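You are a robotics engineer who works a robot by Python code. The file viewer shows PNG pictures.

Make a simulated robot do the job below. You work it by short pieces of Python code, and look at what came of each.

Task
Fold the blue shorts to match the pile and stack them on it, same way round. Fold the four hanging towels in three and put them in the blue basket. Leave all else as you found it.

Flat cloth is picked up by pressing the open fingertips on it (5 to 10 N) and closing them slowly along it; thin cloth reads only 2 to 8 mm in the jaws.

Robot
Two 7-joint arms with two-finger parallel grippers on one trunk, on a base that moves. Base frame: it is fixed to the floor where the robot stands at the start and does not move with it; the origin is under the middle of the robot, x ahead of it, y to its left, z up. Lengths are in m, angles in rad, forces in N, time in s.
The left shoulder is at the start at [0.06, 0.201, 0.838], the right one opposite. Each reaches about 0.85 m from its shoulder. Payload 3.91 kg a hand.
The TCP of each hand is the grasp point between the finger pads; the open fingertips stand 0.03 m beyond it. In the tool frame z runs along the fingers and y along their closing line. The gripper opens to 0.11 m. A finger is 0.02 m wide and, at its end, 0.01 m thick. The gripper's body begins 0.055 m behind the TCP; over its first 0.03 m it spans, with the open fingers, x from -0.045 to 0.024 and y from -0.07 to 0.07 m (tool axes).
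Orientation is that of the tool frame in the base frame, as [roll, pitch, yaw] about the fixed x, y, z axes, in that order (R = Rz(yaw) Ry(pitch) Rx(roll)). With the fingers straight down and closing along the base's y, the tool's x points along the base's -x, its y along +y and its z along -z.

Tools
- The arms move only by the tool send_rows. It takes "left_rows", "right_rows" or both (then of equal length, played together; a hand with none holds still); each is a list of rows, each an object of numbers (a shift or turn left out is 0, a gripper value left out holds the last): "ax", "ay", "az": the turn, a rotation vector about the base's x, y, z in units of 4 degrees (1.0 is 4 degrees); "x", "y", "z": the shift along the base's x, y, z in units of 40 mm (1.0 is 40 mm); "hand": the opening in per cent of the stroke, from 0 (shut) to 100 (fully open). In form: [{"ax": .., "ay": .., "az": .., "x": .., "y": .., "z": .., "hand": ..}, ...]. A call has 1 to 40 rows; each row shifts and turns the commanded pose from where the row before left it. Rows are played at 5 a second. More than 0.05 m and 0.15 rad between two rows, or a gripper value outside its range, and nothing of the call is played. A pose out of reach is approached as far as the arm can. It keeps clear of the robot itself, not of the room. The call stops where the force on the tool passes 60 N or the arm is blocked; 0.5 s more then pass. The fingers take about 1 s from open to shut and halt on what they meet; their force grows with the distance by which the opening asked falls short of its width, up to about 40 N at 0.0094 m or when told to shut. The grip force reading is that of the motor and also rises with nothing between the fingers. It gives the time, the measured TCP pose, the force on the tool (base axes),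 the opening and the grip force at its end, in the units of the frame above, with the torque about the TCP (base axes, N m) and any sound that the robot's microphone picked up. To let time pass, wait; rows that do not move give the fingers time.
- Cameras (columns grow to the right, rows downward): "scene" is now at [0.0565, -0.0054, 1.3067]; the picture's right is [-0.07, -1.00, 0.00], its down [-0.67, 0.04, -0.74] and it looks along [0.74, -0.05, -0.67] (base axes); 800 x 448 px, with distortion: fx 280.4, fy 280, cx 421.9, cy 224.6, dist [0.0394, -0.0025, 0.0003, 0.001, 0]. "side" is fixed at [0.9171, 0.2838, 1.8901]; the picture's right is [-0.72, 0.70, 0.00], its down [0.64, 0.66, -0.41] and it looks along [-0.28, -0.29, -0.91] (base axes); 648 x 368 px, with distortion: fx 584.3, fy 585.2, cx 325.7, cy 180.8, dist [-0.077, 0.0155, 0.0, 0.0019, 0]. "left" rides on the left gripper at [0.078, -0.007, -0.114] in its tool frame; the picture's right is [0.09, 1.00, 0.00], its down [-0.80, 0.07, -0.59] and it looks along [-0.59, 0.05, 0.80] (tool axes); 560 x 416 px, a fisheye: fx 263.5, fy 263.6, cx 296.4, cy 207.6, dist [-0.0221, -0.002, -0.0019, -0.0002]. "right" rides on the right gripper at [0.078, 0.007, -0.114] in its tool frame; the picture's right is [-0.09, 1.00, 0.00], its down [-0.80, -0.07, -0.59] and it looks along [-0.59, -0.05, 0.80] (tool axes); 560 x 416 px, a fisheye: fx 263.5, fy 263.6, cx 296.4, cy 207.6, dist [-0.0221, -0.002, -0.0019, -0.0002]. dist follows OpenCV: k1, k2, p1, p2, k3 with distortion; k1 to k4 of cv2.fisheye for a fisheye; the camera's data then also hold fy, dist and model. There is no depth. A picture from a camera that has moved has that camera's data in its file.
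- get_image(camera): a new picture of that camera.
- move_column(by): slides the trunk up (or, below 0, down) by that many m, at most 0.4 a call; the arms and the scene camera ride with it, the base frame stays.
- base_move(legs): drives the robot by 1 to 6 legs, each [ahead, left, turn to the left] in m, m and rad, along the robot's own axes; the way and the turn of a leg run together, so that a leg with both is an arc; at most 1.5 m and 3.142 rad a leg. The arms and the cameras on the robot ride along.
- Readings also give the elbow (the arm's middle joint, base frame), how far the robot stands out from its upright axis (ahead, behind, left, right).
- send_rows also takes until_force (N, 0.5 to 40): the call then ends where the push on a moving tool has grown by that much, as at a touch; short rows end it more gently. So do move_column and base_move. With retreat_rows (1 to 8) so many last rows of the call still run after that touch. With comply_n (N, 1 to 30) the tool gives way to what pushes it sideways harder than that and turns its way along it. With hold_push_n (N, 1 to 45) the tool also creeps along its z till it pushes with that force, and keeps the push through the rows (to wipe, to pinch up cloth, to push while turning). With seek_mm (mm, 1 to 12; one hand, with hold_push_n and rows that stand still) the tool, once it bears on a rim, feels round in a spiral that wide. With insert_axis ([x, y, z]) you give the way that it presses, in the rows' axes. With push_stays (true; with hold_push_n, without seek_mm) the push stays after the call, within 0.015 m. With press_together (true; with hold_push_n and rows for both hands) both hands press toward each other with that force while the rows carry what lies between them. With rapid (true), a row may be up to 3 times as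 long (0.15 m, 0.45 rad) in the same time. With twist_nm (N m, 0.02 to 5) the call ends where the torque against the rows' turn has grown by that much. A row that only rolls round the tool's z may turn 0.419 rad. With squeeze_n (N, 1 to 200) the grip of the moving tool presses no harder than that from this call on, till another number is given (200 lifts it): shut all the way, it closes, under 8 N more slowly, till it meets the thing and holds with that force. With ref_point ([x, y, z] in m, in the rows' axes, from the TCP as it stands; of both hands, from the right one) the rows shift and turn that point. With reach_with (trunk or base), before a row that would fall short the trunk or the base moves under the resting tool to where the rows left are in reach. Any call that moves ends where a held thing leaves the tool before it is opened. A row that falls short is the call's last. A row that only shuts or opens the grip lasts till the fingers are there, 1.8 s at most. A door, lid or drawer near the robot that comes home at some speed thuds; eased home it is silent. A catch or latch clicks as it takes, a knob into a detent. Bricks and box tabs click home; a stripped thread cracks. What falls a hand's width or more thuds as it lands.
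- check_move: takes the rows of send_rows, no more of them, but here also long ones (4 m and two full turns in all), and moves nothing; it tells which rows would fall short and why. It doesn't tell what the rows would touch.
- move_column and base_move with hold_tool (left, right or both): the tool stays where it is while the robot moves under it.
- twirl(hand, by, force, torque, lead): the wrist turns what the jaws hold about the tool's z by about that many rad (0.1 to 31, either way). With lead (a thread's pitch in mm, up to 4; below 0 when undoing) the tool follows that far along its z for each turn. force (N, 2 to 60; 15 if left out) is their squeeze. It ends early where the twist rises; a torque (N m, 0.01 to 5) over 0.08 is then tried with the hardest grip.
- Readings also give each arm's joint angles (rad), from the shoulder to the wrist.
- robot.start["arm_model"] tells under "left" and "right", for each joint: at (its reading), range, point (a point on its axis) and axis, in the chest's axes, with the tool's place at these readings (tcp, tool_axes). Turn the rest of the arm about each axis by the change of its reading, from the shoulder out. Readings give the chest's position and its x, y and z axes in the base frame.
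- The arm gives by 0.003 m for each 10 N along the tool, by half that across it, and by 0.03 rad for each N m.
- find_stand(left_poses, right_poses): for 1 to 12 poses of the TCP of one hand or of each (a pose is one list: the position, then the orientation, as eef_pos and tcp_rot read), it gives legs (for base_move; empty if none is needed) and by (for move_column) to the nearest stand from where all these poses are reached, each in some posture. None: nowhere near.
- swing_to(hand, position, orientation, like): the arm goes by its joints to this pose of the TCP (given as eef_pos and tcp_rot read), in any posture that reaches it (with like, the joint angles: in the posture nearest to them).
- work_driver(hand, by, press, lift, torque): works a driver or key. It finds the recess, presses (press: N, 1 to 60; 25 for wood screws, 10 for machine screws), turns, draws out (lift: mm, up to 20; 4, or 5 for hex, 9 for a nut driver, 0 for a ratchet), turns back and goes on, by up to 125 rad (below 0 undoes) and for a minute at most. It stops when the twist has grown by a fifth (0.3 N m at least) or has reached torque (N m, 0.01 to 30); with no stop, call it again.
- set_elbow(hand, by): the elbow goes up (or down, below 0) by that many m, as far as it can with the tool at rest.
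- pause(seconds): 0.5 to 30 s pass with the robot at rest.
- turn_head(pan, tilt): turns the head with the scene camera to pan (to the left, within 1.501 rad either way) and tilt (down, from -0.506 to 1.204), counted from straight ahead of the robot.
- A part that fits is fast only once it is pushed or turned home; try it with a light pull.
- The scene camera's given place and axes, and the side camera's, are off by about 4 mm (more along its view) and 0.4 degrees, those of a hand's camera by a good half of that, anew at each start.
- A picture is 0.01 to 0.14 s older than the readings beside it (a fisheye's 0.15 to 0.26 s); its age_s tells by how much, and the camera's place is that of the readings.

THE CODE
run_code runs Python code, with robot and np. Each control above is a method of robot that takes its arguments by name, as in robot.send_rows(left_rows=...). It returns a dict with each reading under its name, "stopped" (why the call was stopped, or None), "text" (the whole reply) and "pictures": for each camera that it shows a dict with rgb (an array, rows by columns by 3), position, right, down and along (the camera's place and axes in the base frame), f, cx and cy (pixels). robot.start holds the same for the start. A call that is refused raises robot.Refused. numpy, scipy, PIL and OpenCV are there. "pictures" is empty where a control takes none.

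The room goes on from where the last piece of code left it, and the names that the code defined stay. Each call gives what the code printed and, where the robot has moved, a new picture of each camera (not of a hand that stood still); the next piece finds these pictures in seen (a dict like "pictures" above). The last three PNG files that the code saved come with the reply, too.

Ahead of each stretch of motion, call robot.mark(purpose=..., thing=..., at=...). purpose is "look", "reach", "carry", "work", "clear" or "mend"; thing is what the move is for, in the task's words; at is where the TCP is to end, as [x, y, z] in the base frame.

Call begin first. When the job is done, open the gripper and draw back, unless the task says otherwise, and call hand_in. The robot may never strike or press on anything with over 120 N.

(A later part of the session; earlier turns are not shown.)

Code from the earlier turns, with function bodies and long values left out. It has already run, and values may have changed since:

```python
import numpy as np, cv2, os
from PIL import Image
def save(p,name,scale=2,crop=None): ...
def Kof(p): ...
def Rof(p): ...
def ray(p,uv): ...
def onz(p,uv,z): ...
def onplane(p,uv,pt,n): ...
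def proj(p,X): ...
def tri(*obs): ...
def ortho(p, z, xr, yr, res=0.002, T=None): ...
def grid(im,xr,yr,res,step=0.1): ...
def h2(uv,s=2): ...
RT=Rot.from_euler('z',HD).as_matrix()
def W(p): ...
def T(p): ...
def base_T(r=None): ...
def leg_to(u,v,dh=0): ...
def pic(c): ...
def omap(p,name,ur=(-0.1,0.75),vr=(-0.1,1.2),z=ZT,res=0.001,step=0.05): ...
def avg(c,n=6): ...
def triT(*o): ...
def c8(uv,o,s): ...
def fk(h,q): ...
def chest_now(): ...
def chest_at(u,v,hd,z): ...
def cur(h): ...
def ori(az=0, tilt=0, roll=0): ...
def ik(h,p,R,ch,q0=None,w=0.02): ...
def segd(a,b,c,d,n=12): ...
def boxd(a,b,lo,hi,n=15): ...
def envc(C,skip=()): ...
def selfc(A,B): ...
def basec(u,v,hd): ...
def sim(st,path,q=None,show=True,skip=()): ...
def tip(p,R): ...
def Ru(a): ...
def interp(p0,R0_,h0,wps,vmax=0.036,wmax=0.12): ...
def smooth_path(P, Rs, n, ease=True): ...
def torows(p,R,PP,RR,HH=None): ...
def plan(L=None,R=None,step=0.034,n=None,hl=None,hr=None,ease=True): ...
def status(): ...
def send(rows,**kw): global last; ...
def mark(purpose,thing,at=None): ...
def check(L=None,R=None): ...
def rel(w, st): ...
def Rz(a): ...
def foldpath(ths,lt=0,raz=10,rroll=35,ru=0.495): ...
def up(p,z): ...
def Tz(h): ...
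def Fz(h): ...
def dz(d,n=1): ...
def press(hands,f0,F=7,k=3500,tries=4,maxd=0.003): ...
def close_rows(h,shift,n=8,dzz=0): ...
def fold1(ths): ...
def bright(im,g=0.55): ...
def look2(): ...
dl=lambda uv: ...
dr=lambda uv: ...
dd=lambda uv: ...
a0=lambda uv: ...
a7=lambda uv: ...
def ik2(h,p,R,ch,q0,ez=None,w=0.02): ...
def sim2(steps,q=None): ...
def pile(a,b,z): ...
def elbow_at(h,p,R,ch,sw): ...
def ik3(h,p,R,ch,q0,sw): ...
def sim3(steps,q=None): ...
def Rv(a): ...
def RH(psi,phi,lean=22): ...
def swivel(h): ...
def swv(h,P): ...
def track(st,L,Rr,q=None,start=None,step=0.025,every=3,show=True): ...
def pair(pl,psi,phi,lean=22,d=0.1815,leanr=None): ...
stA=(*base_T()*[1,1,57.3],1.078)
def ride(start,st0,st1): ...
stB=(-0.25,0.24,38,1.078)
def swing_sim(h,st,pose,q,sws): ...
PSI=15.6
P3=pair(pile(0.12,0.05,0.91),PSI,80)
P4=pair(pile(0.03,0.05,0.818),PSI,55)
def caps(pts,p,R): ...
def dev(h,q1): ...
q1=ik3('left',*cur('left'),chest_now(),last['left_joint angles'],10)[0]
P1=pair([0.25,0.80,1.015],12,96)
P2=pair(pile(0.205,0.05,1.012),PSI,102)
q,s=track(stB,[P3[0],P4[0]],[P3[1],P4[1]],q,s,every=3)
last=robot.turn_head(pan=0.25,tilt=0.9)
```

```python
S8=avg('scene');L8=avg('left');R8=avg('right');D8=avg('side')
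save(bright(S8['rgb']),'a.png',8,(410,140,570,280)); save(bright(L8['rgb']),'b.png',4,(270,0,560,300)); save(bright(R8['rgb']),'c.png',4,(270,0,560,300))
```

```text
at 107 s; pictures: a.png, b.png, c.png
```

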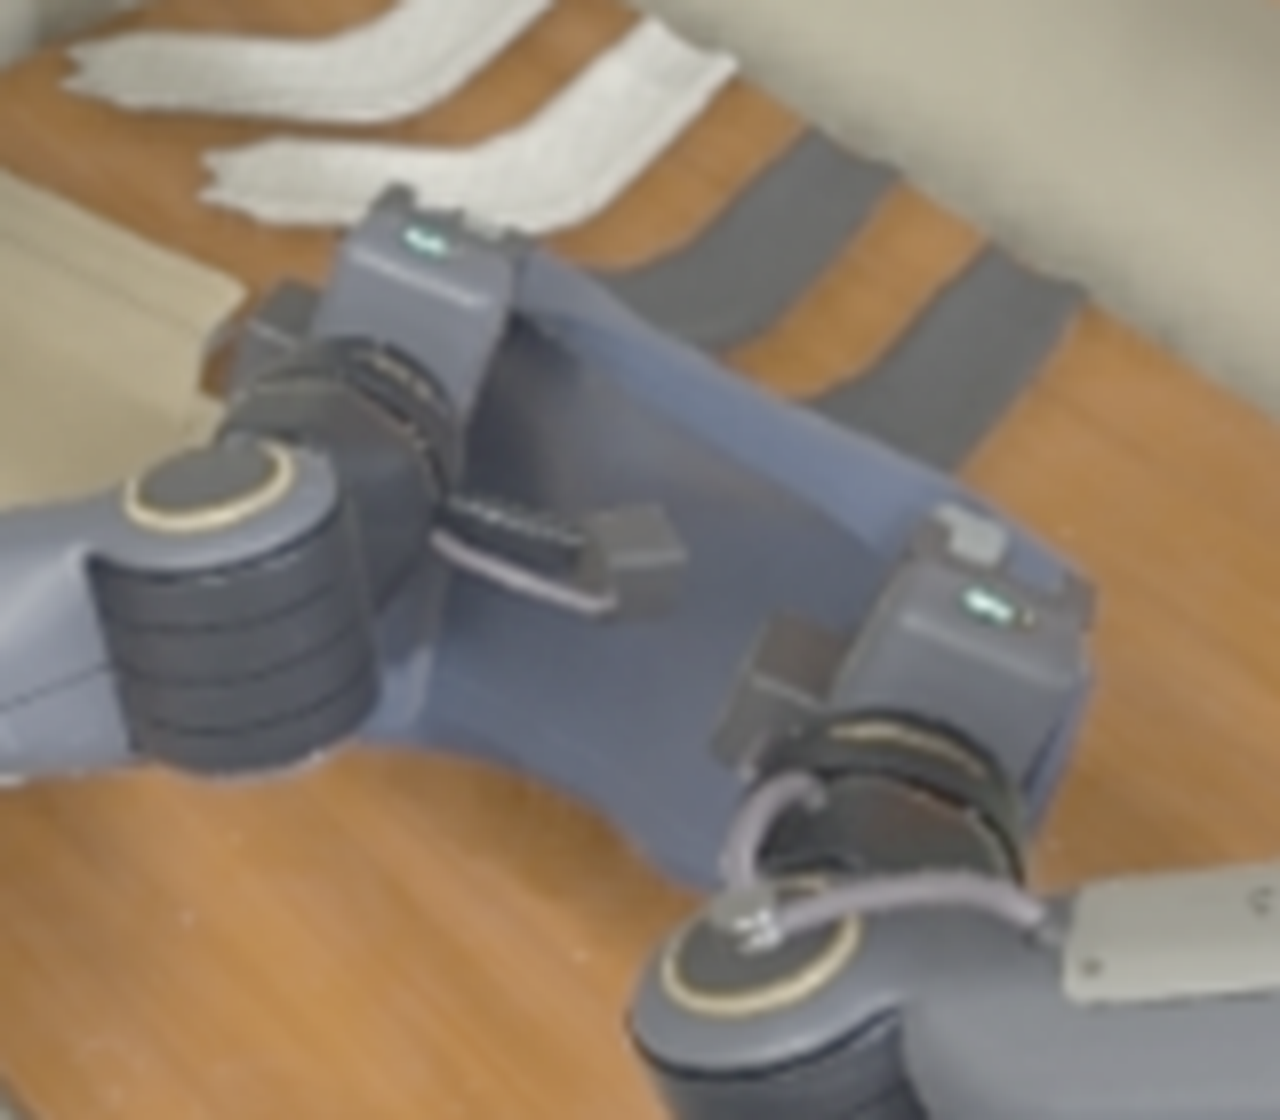

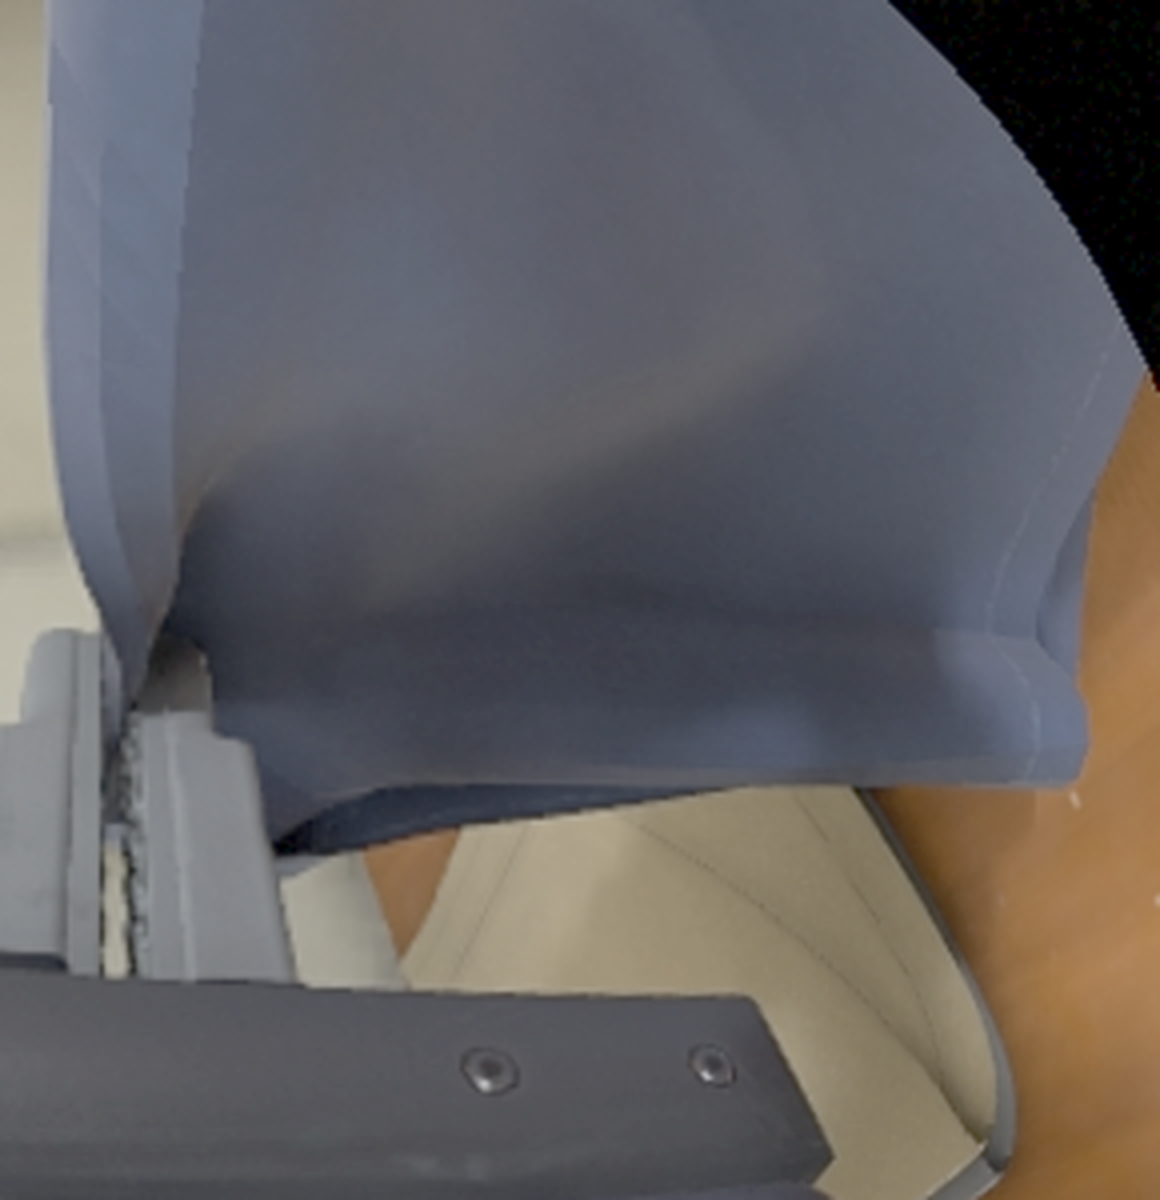

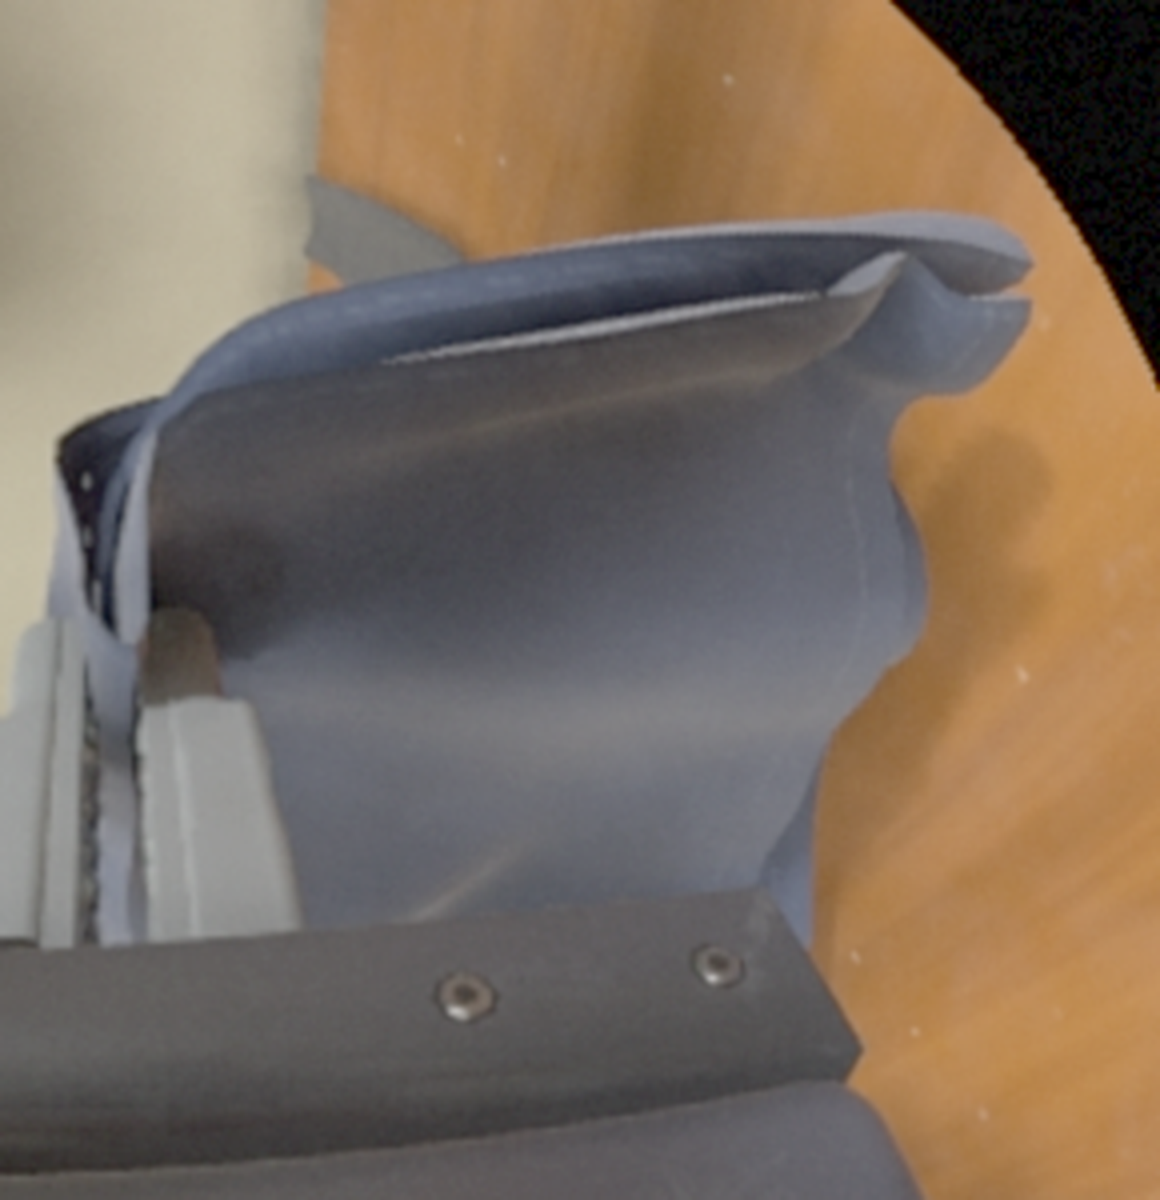

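```python
tl=Tz('left'); nrm=Rz(5.6)@[1,0,0]
for off in (0,0.015,0.03): print(off,T(onplane(L8,(540,195),W(tl+off*nrm),RT@nrm)),T(onplane(R8,(527,75),W(tl+off*nrm),RT@nrm)))
stB=(*base_T()*[1,1,57.3],1.078)
P1=pair([0.255,0.74,1.025],12,102)
q,s=track(stB,[P1[0]],[P1[1]],every=2)
rows=plan([P1[0]],[P1[1]],step=0.022); c=robot.check_move(**rows); print(c['text'])
if 'every' in c['text']:
    mark('carry','blue shorts',P1[0][0]); send(rows); status(); print(swivel('left'),swivel('right'))
    S8=avg('scene');L8=avg('left');R8=avg('right')
    save(bright(S8['rgb']),'a.png',7,(370,120,550,270)); save(bright(L8['rgb']),'b.png',4,(270,0,560,300)); save(bright(R8['rgb']),'c.png',4,(270,0,560,300))
```

```text
0 [0.2145 0.8612 0.3564] [0.2561 0.4368 0.8146]
0.015 [0.2248 0.91   0.2495] [0.27   0.4487 0.7797]
0.03 [0.2351 0.9587 0.1426] [0.2839 0.4605 0.7448]
l e0.000/0.00 q[ 0.6  1.6  1.5  1.9  0.1 -1.2 -0.4] sw108 elz0.99 (0.067, 'up', 'shelf') | r e0.000/0.00 q[ 0.1  0.9  0.6  2.2 -2.7  1.5  0.8] sw47 elz1.27 (0.168, 'up', 'towels') | (0.025, 'cam', 'body')
l e0.000/0.00 q[ 0.6  1.7  1.4  1.8 -0.1 -1.1 -0.3] sw110 elz0.97 (0.092, 'up', 'shelf') | r e0.000/0.00 q[ 0.1  1.   0.6  2.1 -2.8  1.6  0.8] sw46 elz1.25 (0.163, 'fing', 'towels') | (0.025, 'cam', 'body')
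l e0.000/0.00 q[ 0.7  1.8  1.4  1.8 -0.4 -1.  -0.2] sw114 elz0.94 (0.12, 'up', 'shelf') | r e0.000/0.00 q[-0.1  1.   0.2  2.  -2.8  1.6  1. ] sw30 elz1.27 (0.156, 'fing', 'towels') | (0.025, 'cam', 'body')
l e0.000/0.00 q[ 0.7  1.9  1.4  1.7 -0.6 -0.9 -0. ] sw118 elz0.92 (0.113, 'body', 'shelf') | r e0.000/0.00 q[-0.3  1.1 -0.1  1.9 -2.8  1.6  1.1] sw16 elz1.27 (0.149, 'fing', 'towels') | (0.025, 'cam', 'body')
worst (0.056, 'up', 'shelf', 'left') (0.025, 'cam', 'body')
every row is in reach
t=109.5 stopped=None base=[-0.248  0.24  37.933] chestz=1.078
 left tip=[0.2558 0.7394 1.0254] dir=[0.81 0.56 0.2 ] F=[ 4.4  1.5 -3. ] open=0.0032 grip=40.2 q=[ 0.67  1.78  1.36  1.68 -0.56 -1.    0.05] elbow=[-0.22  0.73  0.94] env=(0.113, 'body', 'shelf')
 right tip=[0.2927 0.5623 1.0245] dir=[0.81 0.55 0.19] F=[-1.8  2.4 -3.3] open=0.0061 grip=30.2 q=[-0.31  1.05 -0.04  1.93 -2.86  1.61  1.12] elbow=[0.13 0.31 1.27] env=(0.149, 'fing', 'towels')
 self=(0.024, 'cam', 'body') ["left joints allow a turn about the tool's z of: [5.76, -3.142]", "right joints allow a turn about the tool's z of: [1.745, -4.887]"]
111.1 18.1
at 110 s; pictures: scene, right, left, side, a.png, b.png, c.png
```

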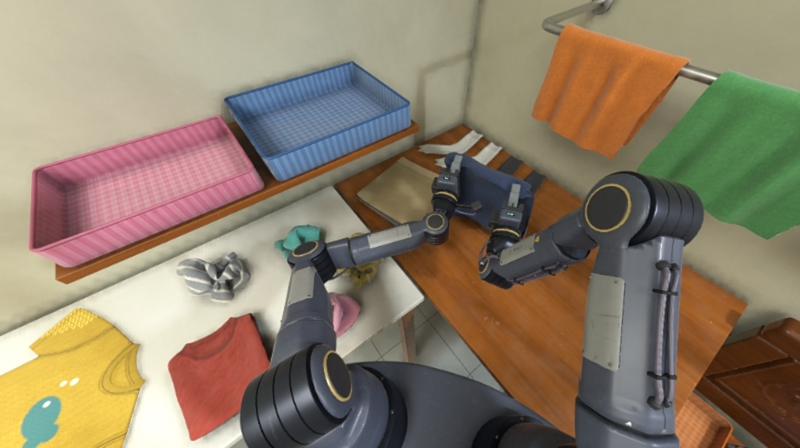

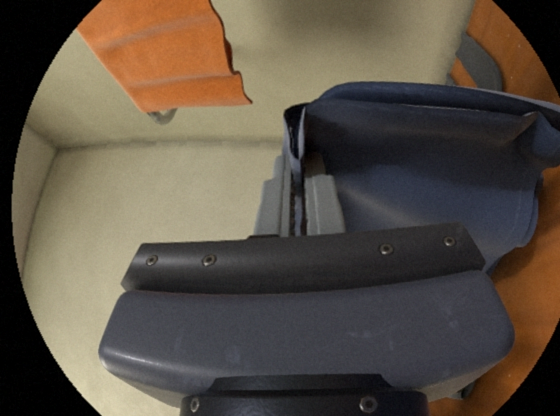

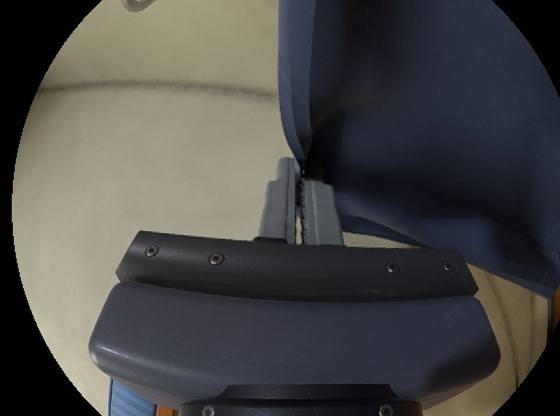

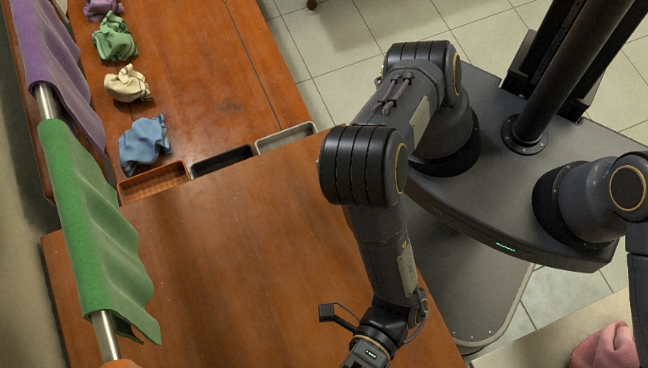

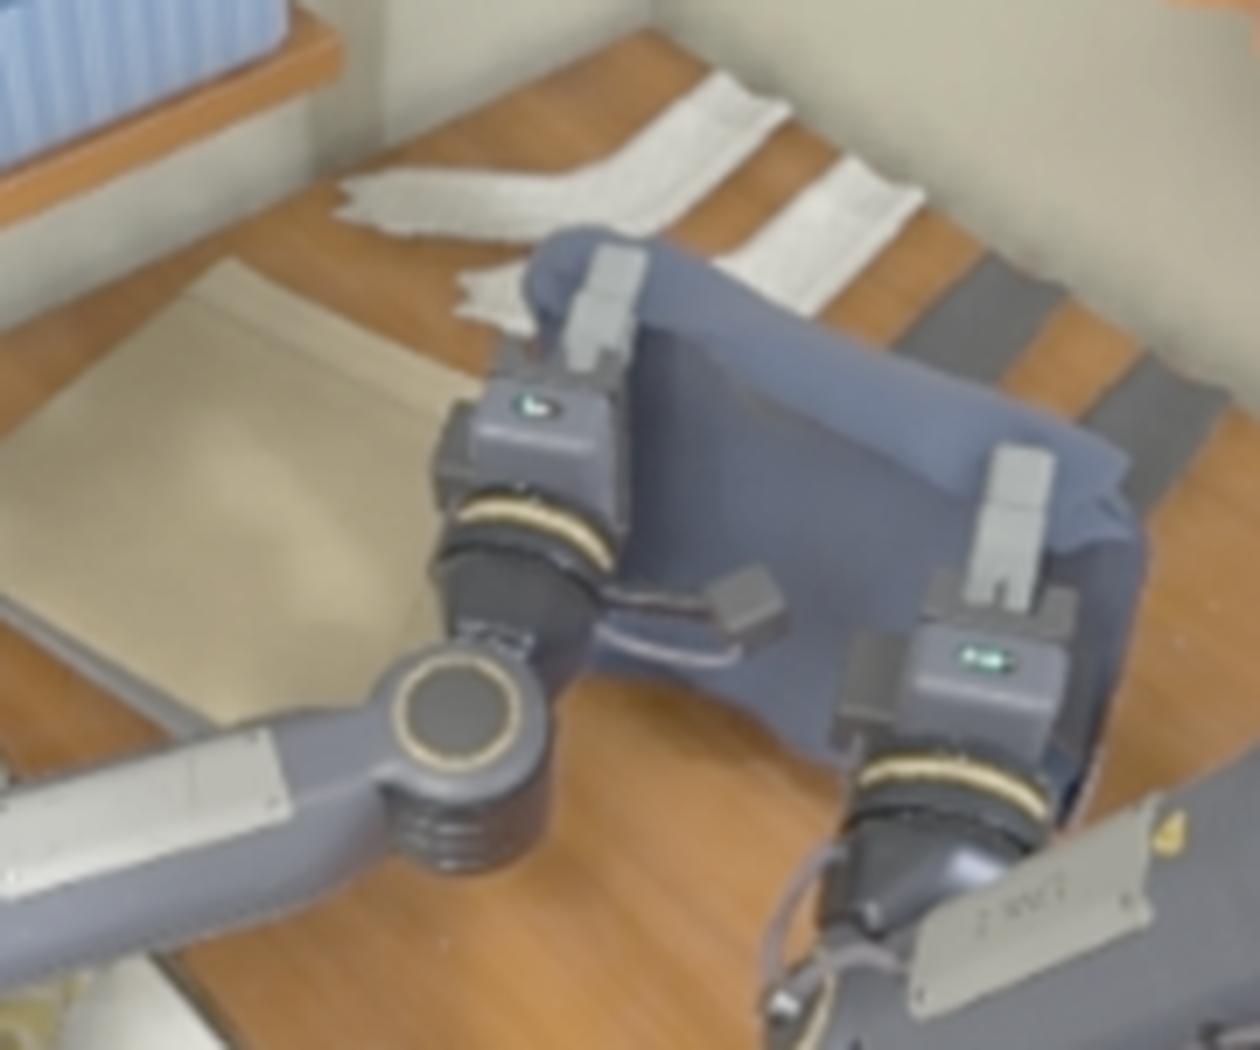

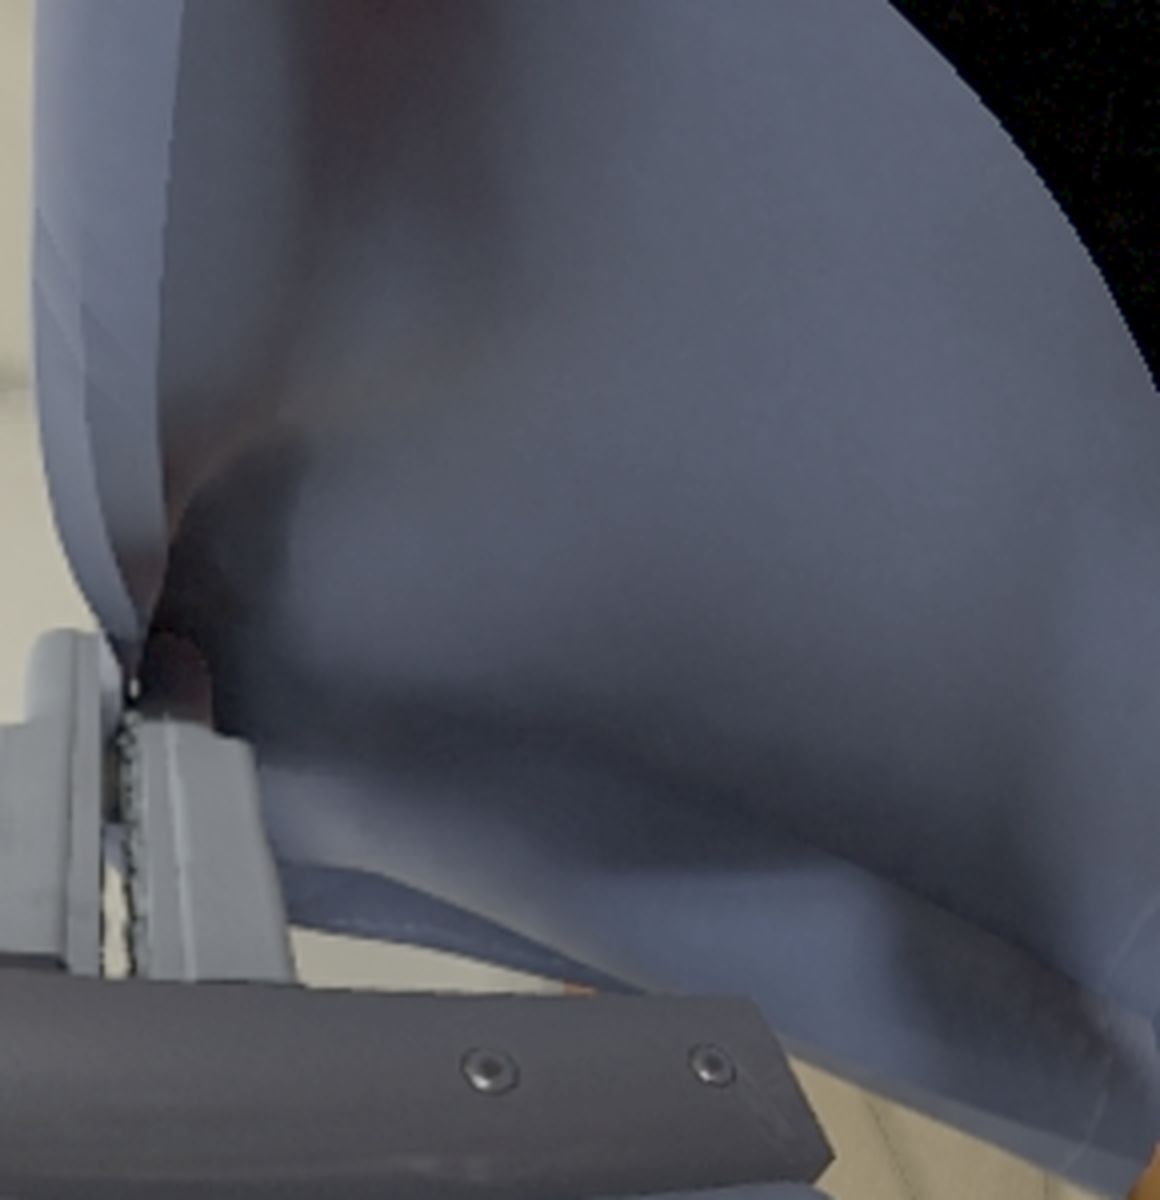

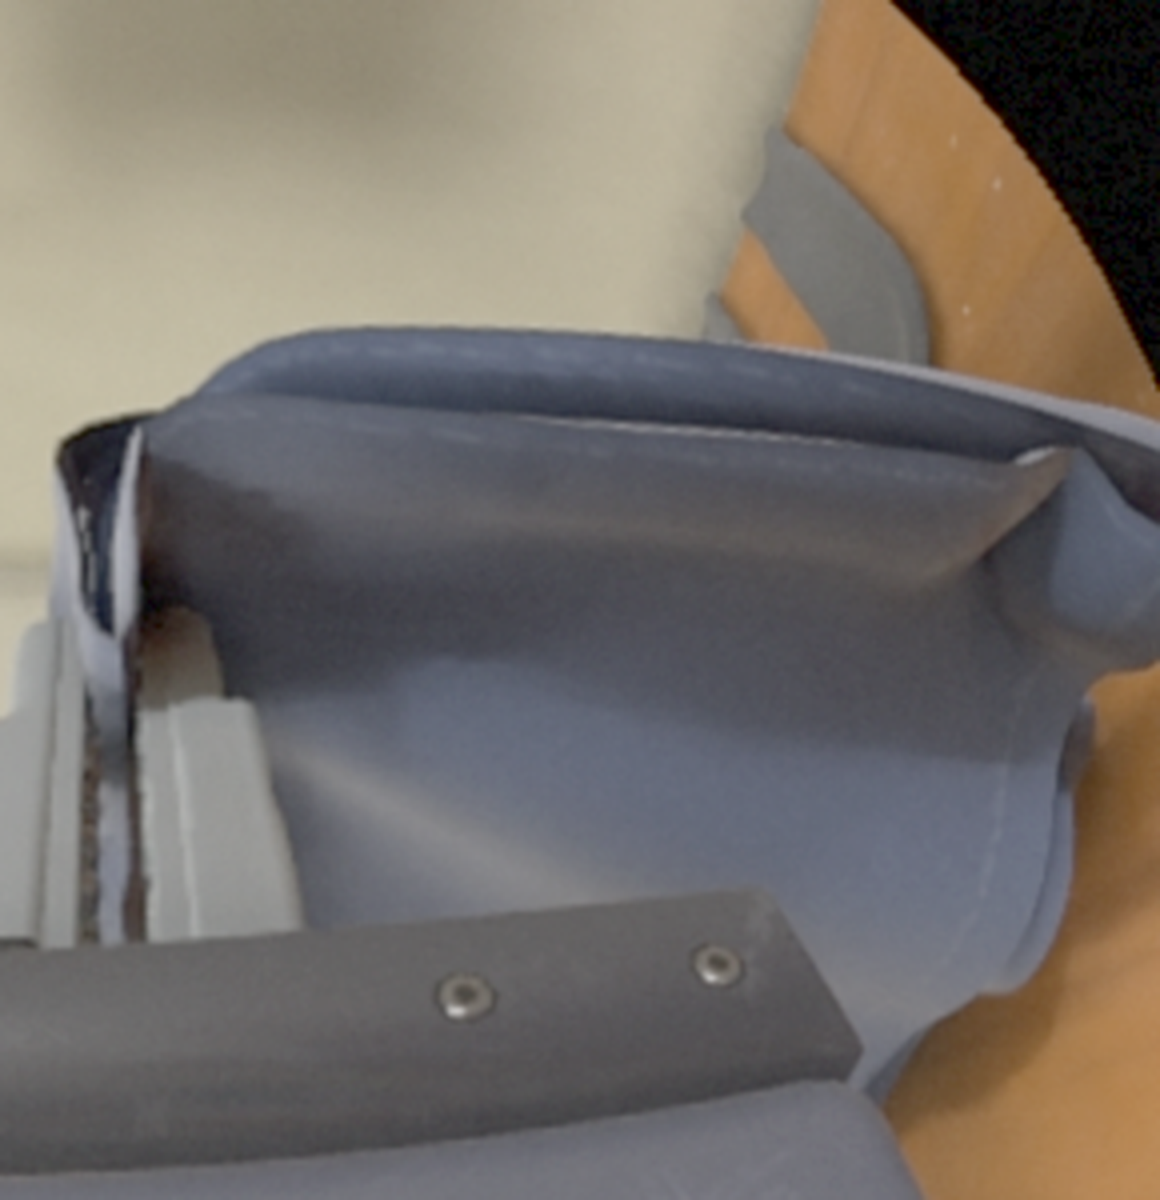

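```python
def pair2(pl,psi,phl,phr,ll=22,lr=22,d=0.1805,dzr=0):
    b=Rz(psi)@np.array([0,-1,0.]); return tip(pl,RH(psi,phl,ll)),tip(np.array(pl)+d*b+[0,0,dzr],RH(psi,phr,lr))
print([T(onz(D8,(248.4,293.4),z)) for z in (0.8,0.82)])
for st in (stB,(stB[0]+0.02,stB[1]+0.016,stB[2],1.078)):
    print(st,basec(*st[:3]))
    s=ride({h:cur(h) for h in ('left','right')},stB,st)
    Q1=pair2([0.285,0.83,1.038],14,111,98,24,27); Q2=pair2(pile(0.24,0.05,1.038),PSI,112,95,26,32)
    q,s=track(st,[Q1[0],Q2[0]],[Q1[1],Q2[1]],None,s,every=3)
    Q3=pair2(pile(0.15,0.05,0.945),PSI,92,85,24,28)
    q,s=track(st,[Q3[0]],[Q3[1]],q,s,every=3)
```

```text
[array([0.3226, 0.2767, 0.8   ]), array([0.3219, 0.282 , 0.82  ])]
(np.float64(-0.24753646041138389), np.float64(0.23984418018164083), np.float64(37.932599999999994), 1.078) [0.064, 0.041, 0.13]
l e0.000/0.00 q[ 0.6  1.8  1.4  1.6 -0.6 -0.9  0.1] sw111 elz0.94 (0.095, 'body', 'shelf') | r e0.000/0.00 q[-0.4  1.1 -0.1  1.8 -2.8  1.5  1.2] sw14 elz1.27 (0.136, 'fing', 'towels') | (0.026, 'cam', 'body')
l e0.000/0.00 q[ 0.6  1.8  1.4  1.3 -0.8 -0.8  0.4] sw112 elz0.94 (0.045, 'body', 'shelf') | r e0.000/0.00 q[-0.5  1.1 -0.2  1.6 -2.8  1.2  1.2] sw7 elz1.27 (0.111, 'fing', 'towels') | (0.032, 'cam', 'body')
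l e0.000/0.00 q[ 0.6  1.8  1.5  1.1 -0.9 -0.7  0.6] sw111 elz0.96 (0.017, 'body', 'shelf') | r e0.000/0.00 q[-0.5  1.2 -0.2  1.4 -2.8  1.   1.2] sw7 elz1.25 (0.111, 'fing', 'towels') | (0.034, 'cam', 'body')
l e0.000/0.00 q[ 0.5  1.7  1.5  0.9 -1.1 -0.6  0.8] sw108 elz0.98 (0.018, 'body', 'shelf') | r e0.000/0.00 q[-0.5  1.3 -0.2  1.1 -2.7  0.9  1.1] sw8 elz1.21 (0.089, 'body', 'shelf') | (0.035, 'cam', 'body')
l e0.000/0.00 q[ 0.5  1.7  1.4  0.6 -1.3 -0.5  1.3] sw100 elz1.00 (0.013, 'body', 'bracket') | r e0.000/0.00 q[-0.5  1.5 -0.2  0.7 -2.6  0.7  0.9] sw8 elz1.16 (0.026, 'body', 'shelf') | (0.035, 'cam', 'body')
worst (0.013, 'body', 'bracket', 'left') (0.026, 'cam', 'body')
l e0.000/0.00 q[ 0.6  1.7  1.4  0.7 -1.2 -0.5  1.1] sw101 elz0.99 (0.018, 'body', 'bracket') | r e0.000/0.00 q[-0.5  1.5 -0.1  0.7 -2.6  0.7  0.9] sw9 elz1.16 (0.027, 'body', 'shelf') | (0.035, 'cam', 'body')
l e0.000/0.00 q[ 0.7  1.6  1.3  1.  -1.  -0.5  0.8] sw98 elz0.99 (0.042, 'body', 'bracket') | r e0.000/0.00 q[-0.6  1.5 -0.1  0.9 -2.5  0.8  0.9] sw11 elz1.16 (0.05, 'body', 'shelf') | (0.033, 'cam', 'body')
l e0.000/0.00 q[ 0.8  1.5  1.2  1.2 -0.7 -0.5  0.6] sw90 elz1.01 (0.045, 'up', 'shelf') | r e0.000/0.00 q[-0.6  1.5 -0.1  0.9 -2.4  0.9  0.9] sw12 elz1.16 (0.08, 'body', 'shelf') | (0.031, 'cam', 'body')
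worst (0.018, 'body', 'bracket', 'left') (0.031, 'cam', 'body')
(np.float64(-0.2275364604113839), np.float64(0.25584418018164085), np.float64(37.932599999999994), 1.078) [0.065, 0.015, 0.13]
l e0.000/0.00 q[ 0.7  1.8  1.4  1.6 -0.6 -0.9  0.1] sw112 elz0.94 (0.081, 'body', 'shelf') | r e0.000/0.00 q[-0.4  1.1 -0.1  1.9 -2.8  1.5  1.2] sw14 elz1.27 (0.124, 'fing', 'towels') | (0.027, 'cam', 'body')
l e0.000/0.00 q[ 0.6  1.8  1.4  1.4 -0.8 -0.8  0.4] sw113 elz0.94 (0.036, 'body', 'shelf') | r e0.000/0.00 q[-0.5  1.1 -0.2  1.7 -2.8  1.2  1.2] sw9 elz1.28 (0.111, 'fing', 'towels') | (0.032, 'cam', 'body')
l e0.000/0.00 q[ 0.6  1.8  1.5  1.2 -0.9 -0.7  0.5] sw111 elz0.95 (0.017, 'body', 'shelf') | r e0.000/0.00 q[-0.5  1.2 -0.2  1.5 -2.8  1.1  1.1] sw10 elz1.25 (0.112, 'fing', 'towels') | (0.034, 'cam', 'body')
l e0.000/0.00 q[ 0.6  1.7  1.5  1.  -1.  -0.6  0.7] sw110 elz0.96 (0.018, 'body', 'shelf') | r e0.000/0.00 q[-0.5  1.3 -0.1  1.2 -2.7  0.9  1.1] sw10 elz1.22 (0.084, 'body', 'shelf') | (0.035, 'cam', 'body')
l e0.000/0.00 q[ 0.6  1.7  1.4  0.8 -1.2 -0.5  1. ] sw106 elz0.98 (0.013, 'body', 'bracket') | r e0.000/0.00 q[-0.5  1.4 -0.1  0.9 -2.6  0.8  0.9] sw11 elz1.18 (0.026, 'body', 'shelf') | (0.035, 'cam', 'body')
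worst (0.013, 'body', 'bracket', 'left') (0.027, 'cam', 'body')
l e0.000/0.00 q[ 0.7  1.7  1.4  0.9 -1.1 -0.5  0.9] sw105 elz0.98 (0.018, 'body', 'bracket') | r e0.000/0.00 q[-0.6  1.4 -0.1  0.9 -2.6  0.8  0.9] sw11 elz1.18 (0.027, 'body', 'shelf') | (0.035, 'cam', 'body')
l e0.000/0.00 q[ 0.8  1.6  1.3  1.1 -0.9 -0.5  0.7] sw100 elz0.98 (0.042, 'body', 'bracket') | r e0.000/0.00 q[-0.6  1.4 -0.1  1.  -2.5  0.9  0.9] sw13 elz1.18 (0.05, 'body', 'shelf') | (0.033, 'cam', 'body')
l e0.000/0.00 q[ 0.9  1.5  1.2  1.3 -0.6 -0.5  0.5] sw91 elz1.00 (0.041, 'up', 'shelf') | r e0.000/0.00 q[-0.6  1.5 -0.   1.1 -2.5  1.   0.9] sw15 elz1.17 (0.08, 'body', 'shelf') | (0.031, 'cam', 'body')
worst (0.018, 'body', 'bracket', 'left') (0.031, 'cam', 'body')
at 110 s; pictures: none, as the robot has not moved
```

```python
Q1=pair2([0.285,0.83,1.037],14,112,98,24,27); Q2=pair2(pile(0.237,0.05,1.037),PSI,113,96,26,32)
rows=plan([Q1[0],Q2[0]],[Q1[1],Q2[1]],step=0.018); c=robot.check_move(**rows); print(c['text'])
def look3():
    save(bright(pic('scene')['rgb'],0.7),'a.png',7,(320,100,500,260))
    Image.fromarray(bright(np.hstack([pic('left')['rgb'],pic('right')['rgb']]))).resize((1680,624),Image.LANCZOS).save('b.png')
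if 'every' in c['text']:
    mark('carry','blue shorts',Q2[0][0]); send(rows); status(); print(swivel('left'),swivel('right')); look3()
```

```text
every row is in reach
t=116.4 stopped=None base=[-0.248  0.24  37.933] chestz=1.078
 left tip=[0.2558 1.0276 1.0368] dir=[0.68 0.64 0.35] F=[ 5.5  1.1 -2.6] open=0.0032 grip=40.0 q=[ 0.52  1.66  1.41  0.67 -1.31 -0.55  1.18] elbow=[-0.18  0.73  0.99] env=(0.014, 'body', 'bracket')
 right tip=[0.3053 0.8534 1.0368] dir=[0.67 0.74 0.09] F=[-1.1  2.6 -3.6] open=0.0061 grip=29.7 q=[-0.54  1.48 -0.17  0.77 -2.64  0.71  0.94] elbow=[0.06 0.42 1.17] env=(0.026, 'body', 'shelf')
 self=(0.036, 'cam', 'body') ["left joints allow a turn about the tool's z of: [4.363, -1.745]", "right joints allow a turn about the tool's z of: [2.269, -4.712]"]
102.9 8.1
at 117 s; pictures: scene, right, left, side, a.png, b.png
```

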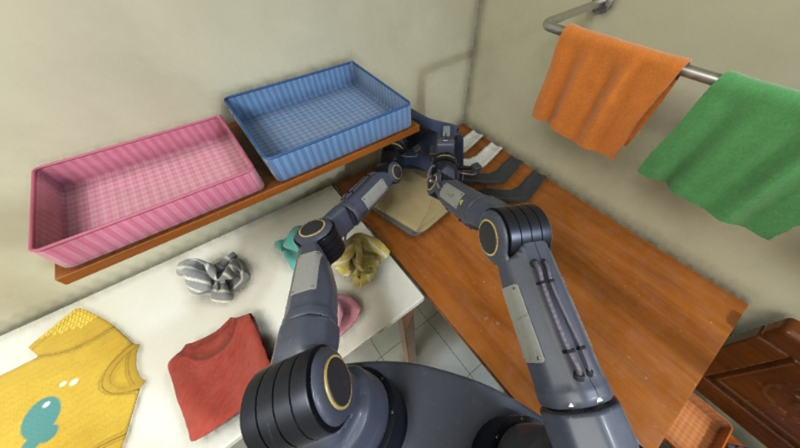

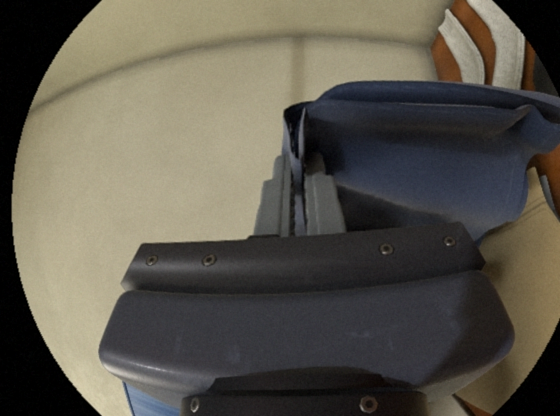

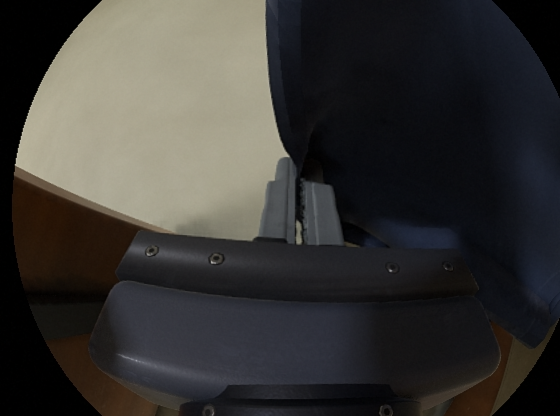

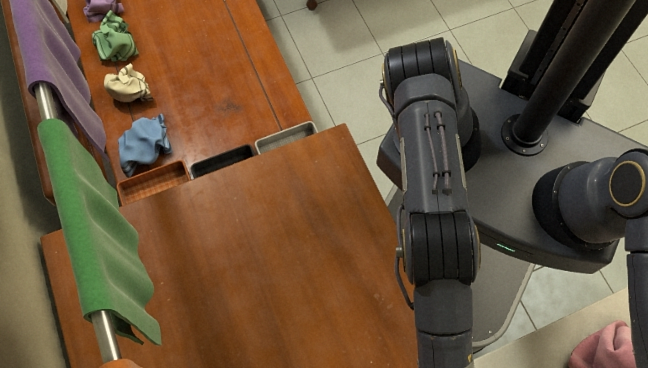

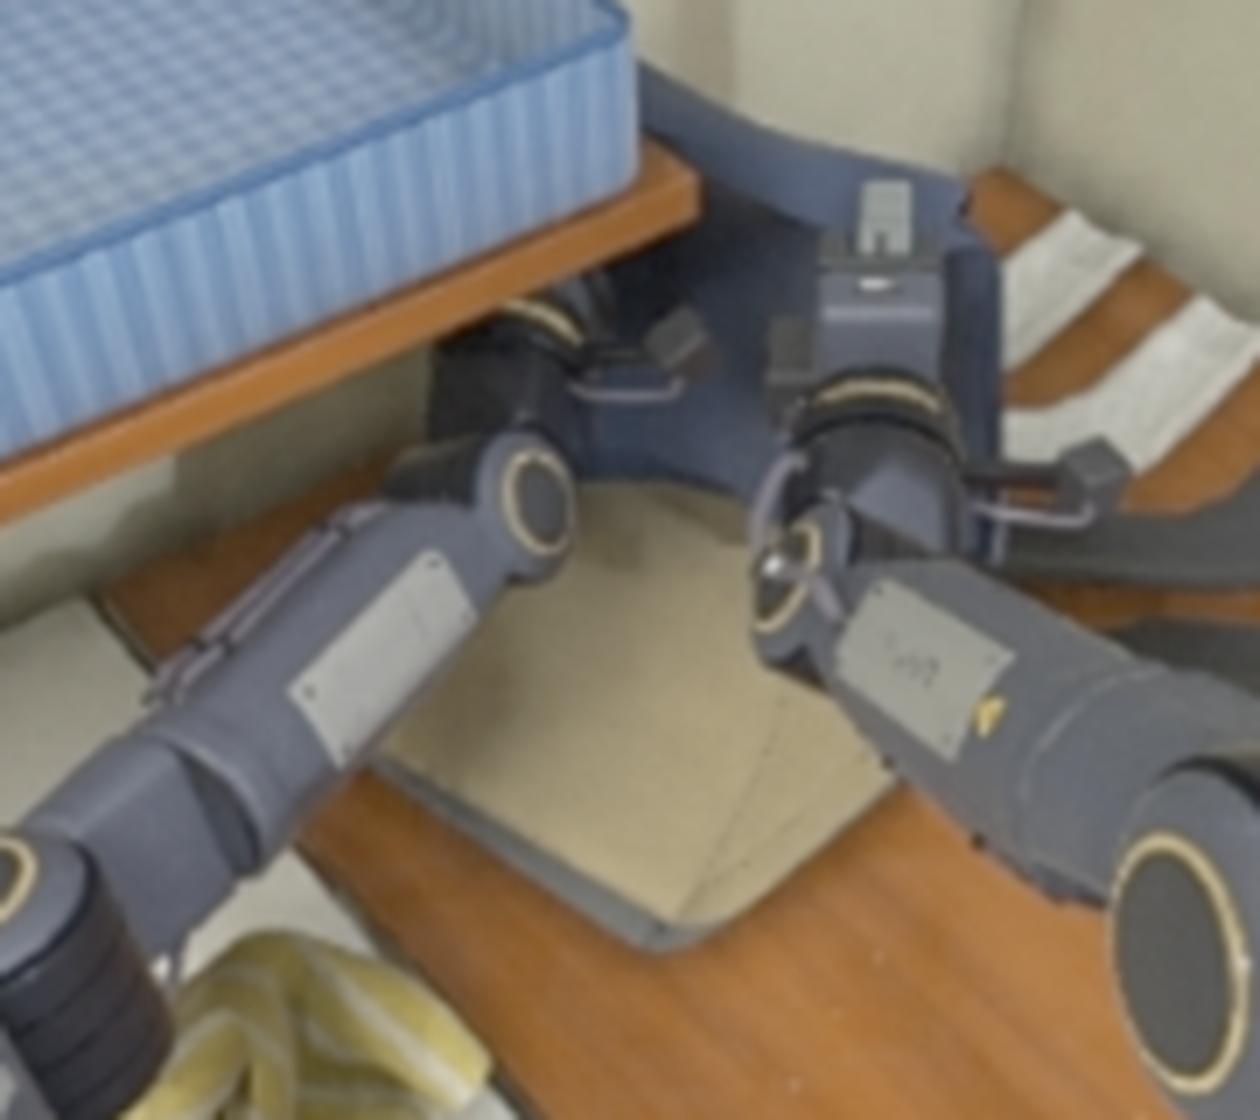

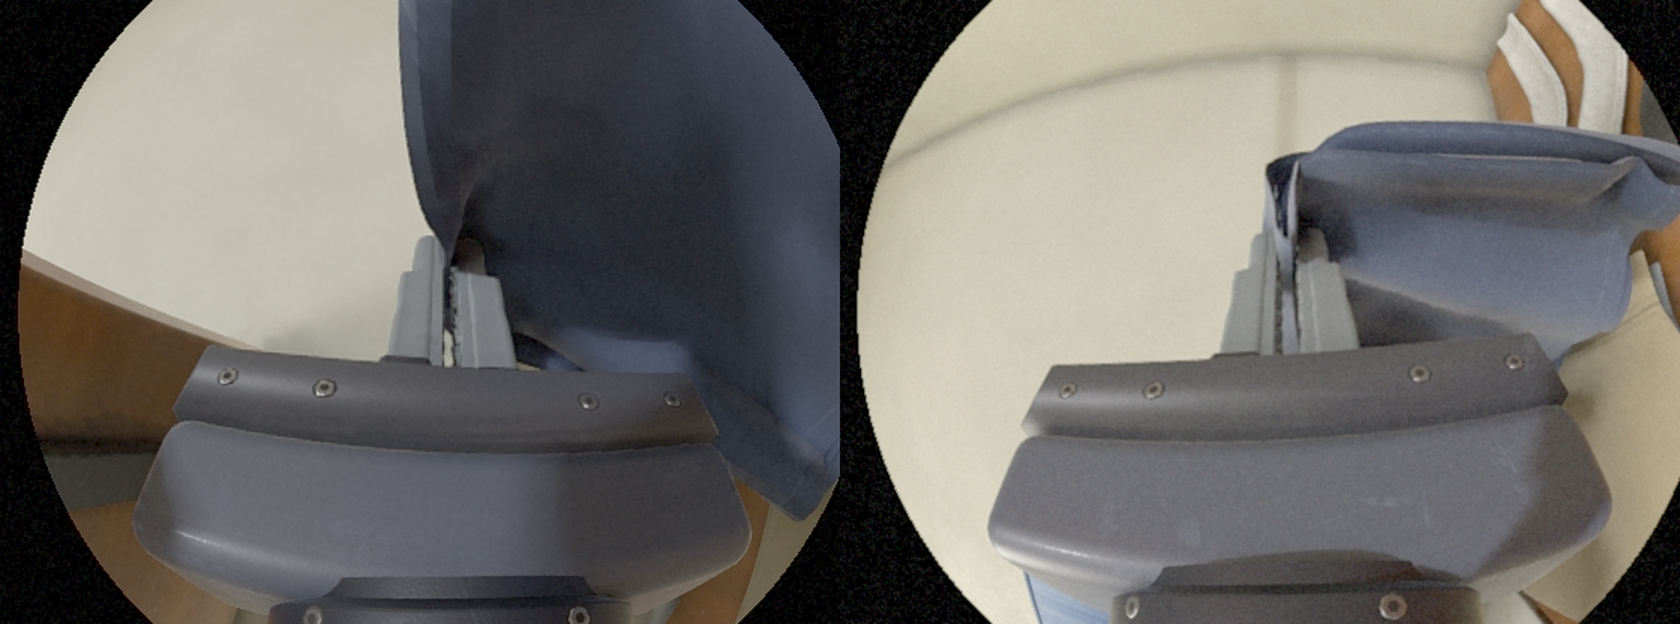

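```python
Qs=[pair2(pile(0.229,0.05,1.012),PSI,109,94,26,31),pair2(pile(0.186,0.05,0.975),PSI,100,90,25,29),pair2(pile(0.14,0.05,0.935),PSI,90,84,24,27)]
a=[x[0] for x in Qs]; b=[x[1] for x in Qs]
q,s=track(stB,a,b,every=3)
rows=plan(a,b,step=0.013); c=robot.check_move(**rows); print(c['text'])
if 'every' in c['text']:
    mark('carry','blue shorts',a[-1][0]); send(rows); status(); print(swivel('left'),swivel('right')); look3()
```

```text
l e0.000/0.00 q[ 0.5  1.7  1.4  0.6 -1.3 -0.5  1.2] sw102 elz0.99 (0.028, 'body', 'bracket') | r e0.000/0.00 q[-0.5  1.5 -0.2  0.7 -2.6  0.7  0.9] sw9 elz1.15 (0.033, 'body', 'shelf') | (0.034, 'cam', 'body')
l e0.000/0.00 q[ 0.7  1.6  1.3  1.  -1.  -0.5  0.8] sw100 elz0.98 (0.05, 'body', 'bracket') | r e0.000/0.00 q[-0.6  1.5 -0.1  0.9 -2.5  0.8  0.9] sw11 elz1.15 (0.058, 'body', 'shelf') | (0.032, 'cam', 'body')
l e0.000/0.00 q[ 0.9  1.5  1.2  1.2 -0.6 -0.5  0.6] sw88 elz1.01 (0.041, 'up', 'shelf') | r e0.000/0.00 q[-0.6  1.5 -0.1  1.  -2.4  0.9  0.9] sw14 elz1.16 (0.088, 'body', 'shelf') | (0.03, 'cam', 'body')
worst (0.028, 'body', 'bracket', 'left') (0.03, 'cam', 'body')
every row is in reach
t=120.9 stopped=None base=[-0.248  0.24  37.933] chestz=1.078
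 left tip=[0.1644 1.0016 0.9349] dir=[0.77 0.64 0.  ] F=[ 3.9  1.9 -2.4] open=0.0032 grip=39.7 q=[ 0.9   1.55  1.23  1.23 -0.61 -0.46  0.45] elbow=[-0.31  0.77  1.  ] env=(0.052, 'up', 'shelf')
 right tip=[0.2117 0.8274 0.9358] dir=[ 0.73  0.68 -0.09] F=[-1.1  2.6 -2.3] open=0.0058 grip=29.3 q=[-0.64  1.52 -0.06  1.   -2.4   0.93  0.92] elbow=[0.02 0.43 1.16] env=(0.088, 'body', 'shelf')
 self=(0.03, 'cam', 'body') ["left joints allow a turn about the tool's z of: [5.236, -4.189]", "right joints allow a turn about the tool's z of: [2.443, -4.189]"]
92.5 12.6
at 121 s; pictures: scene, right, left, side, a.png, b.png
```

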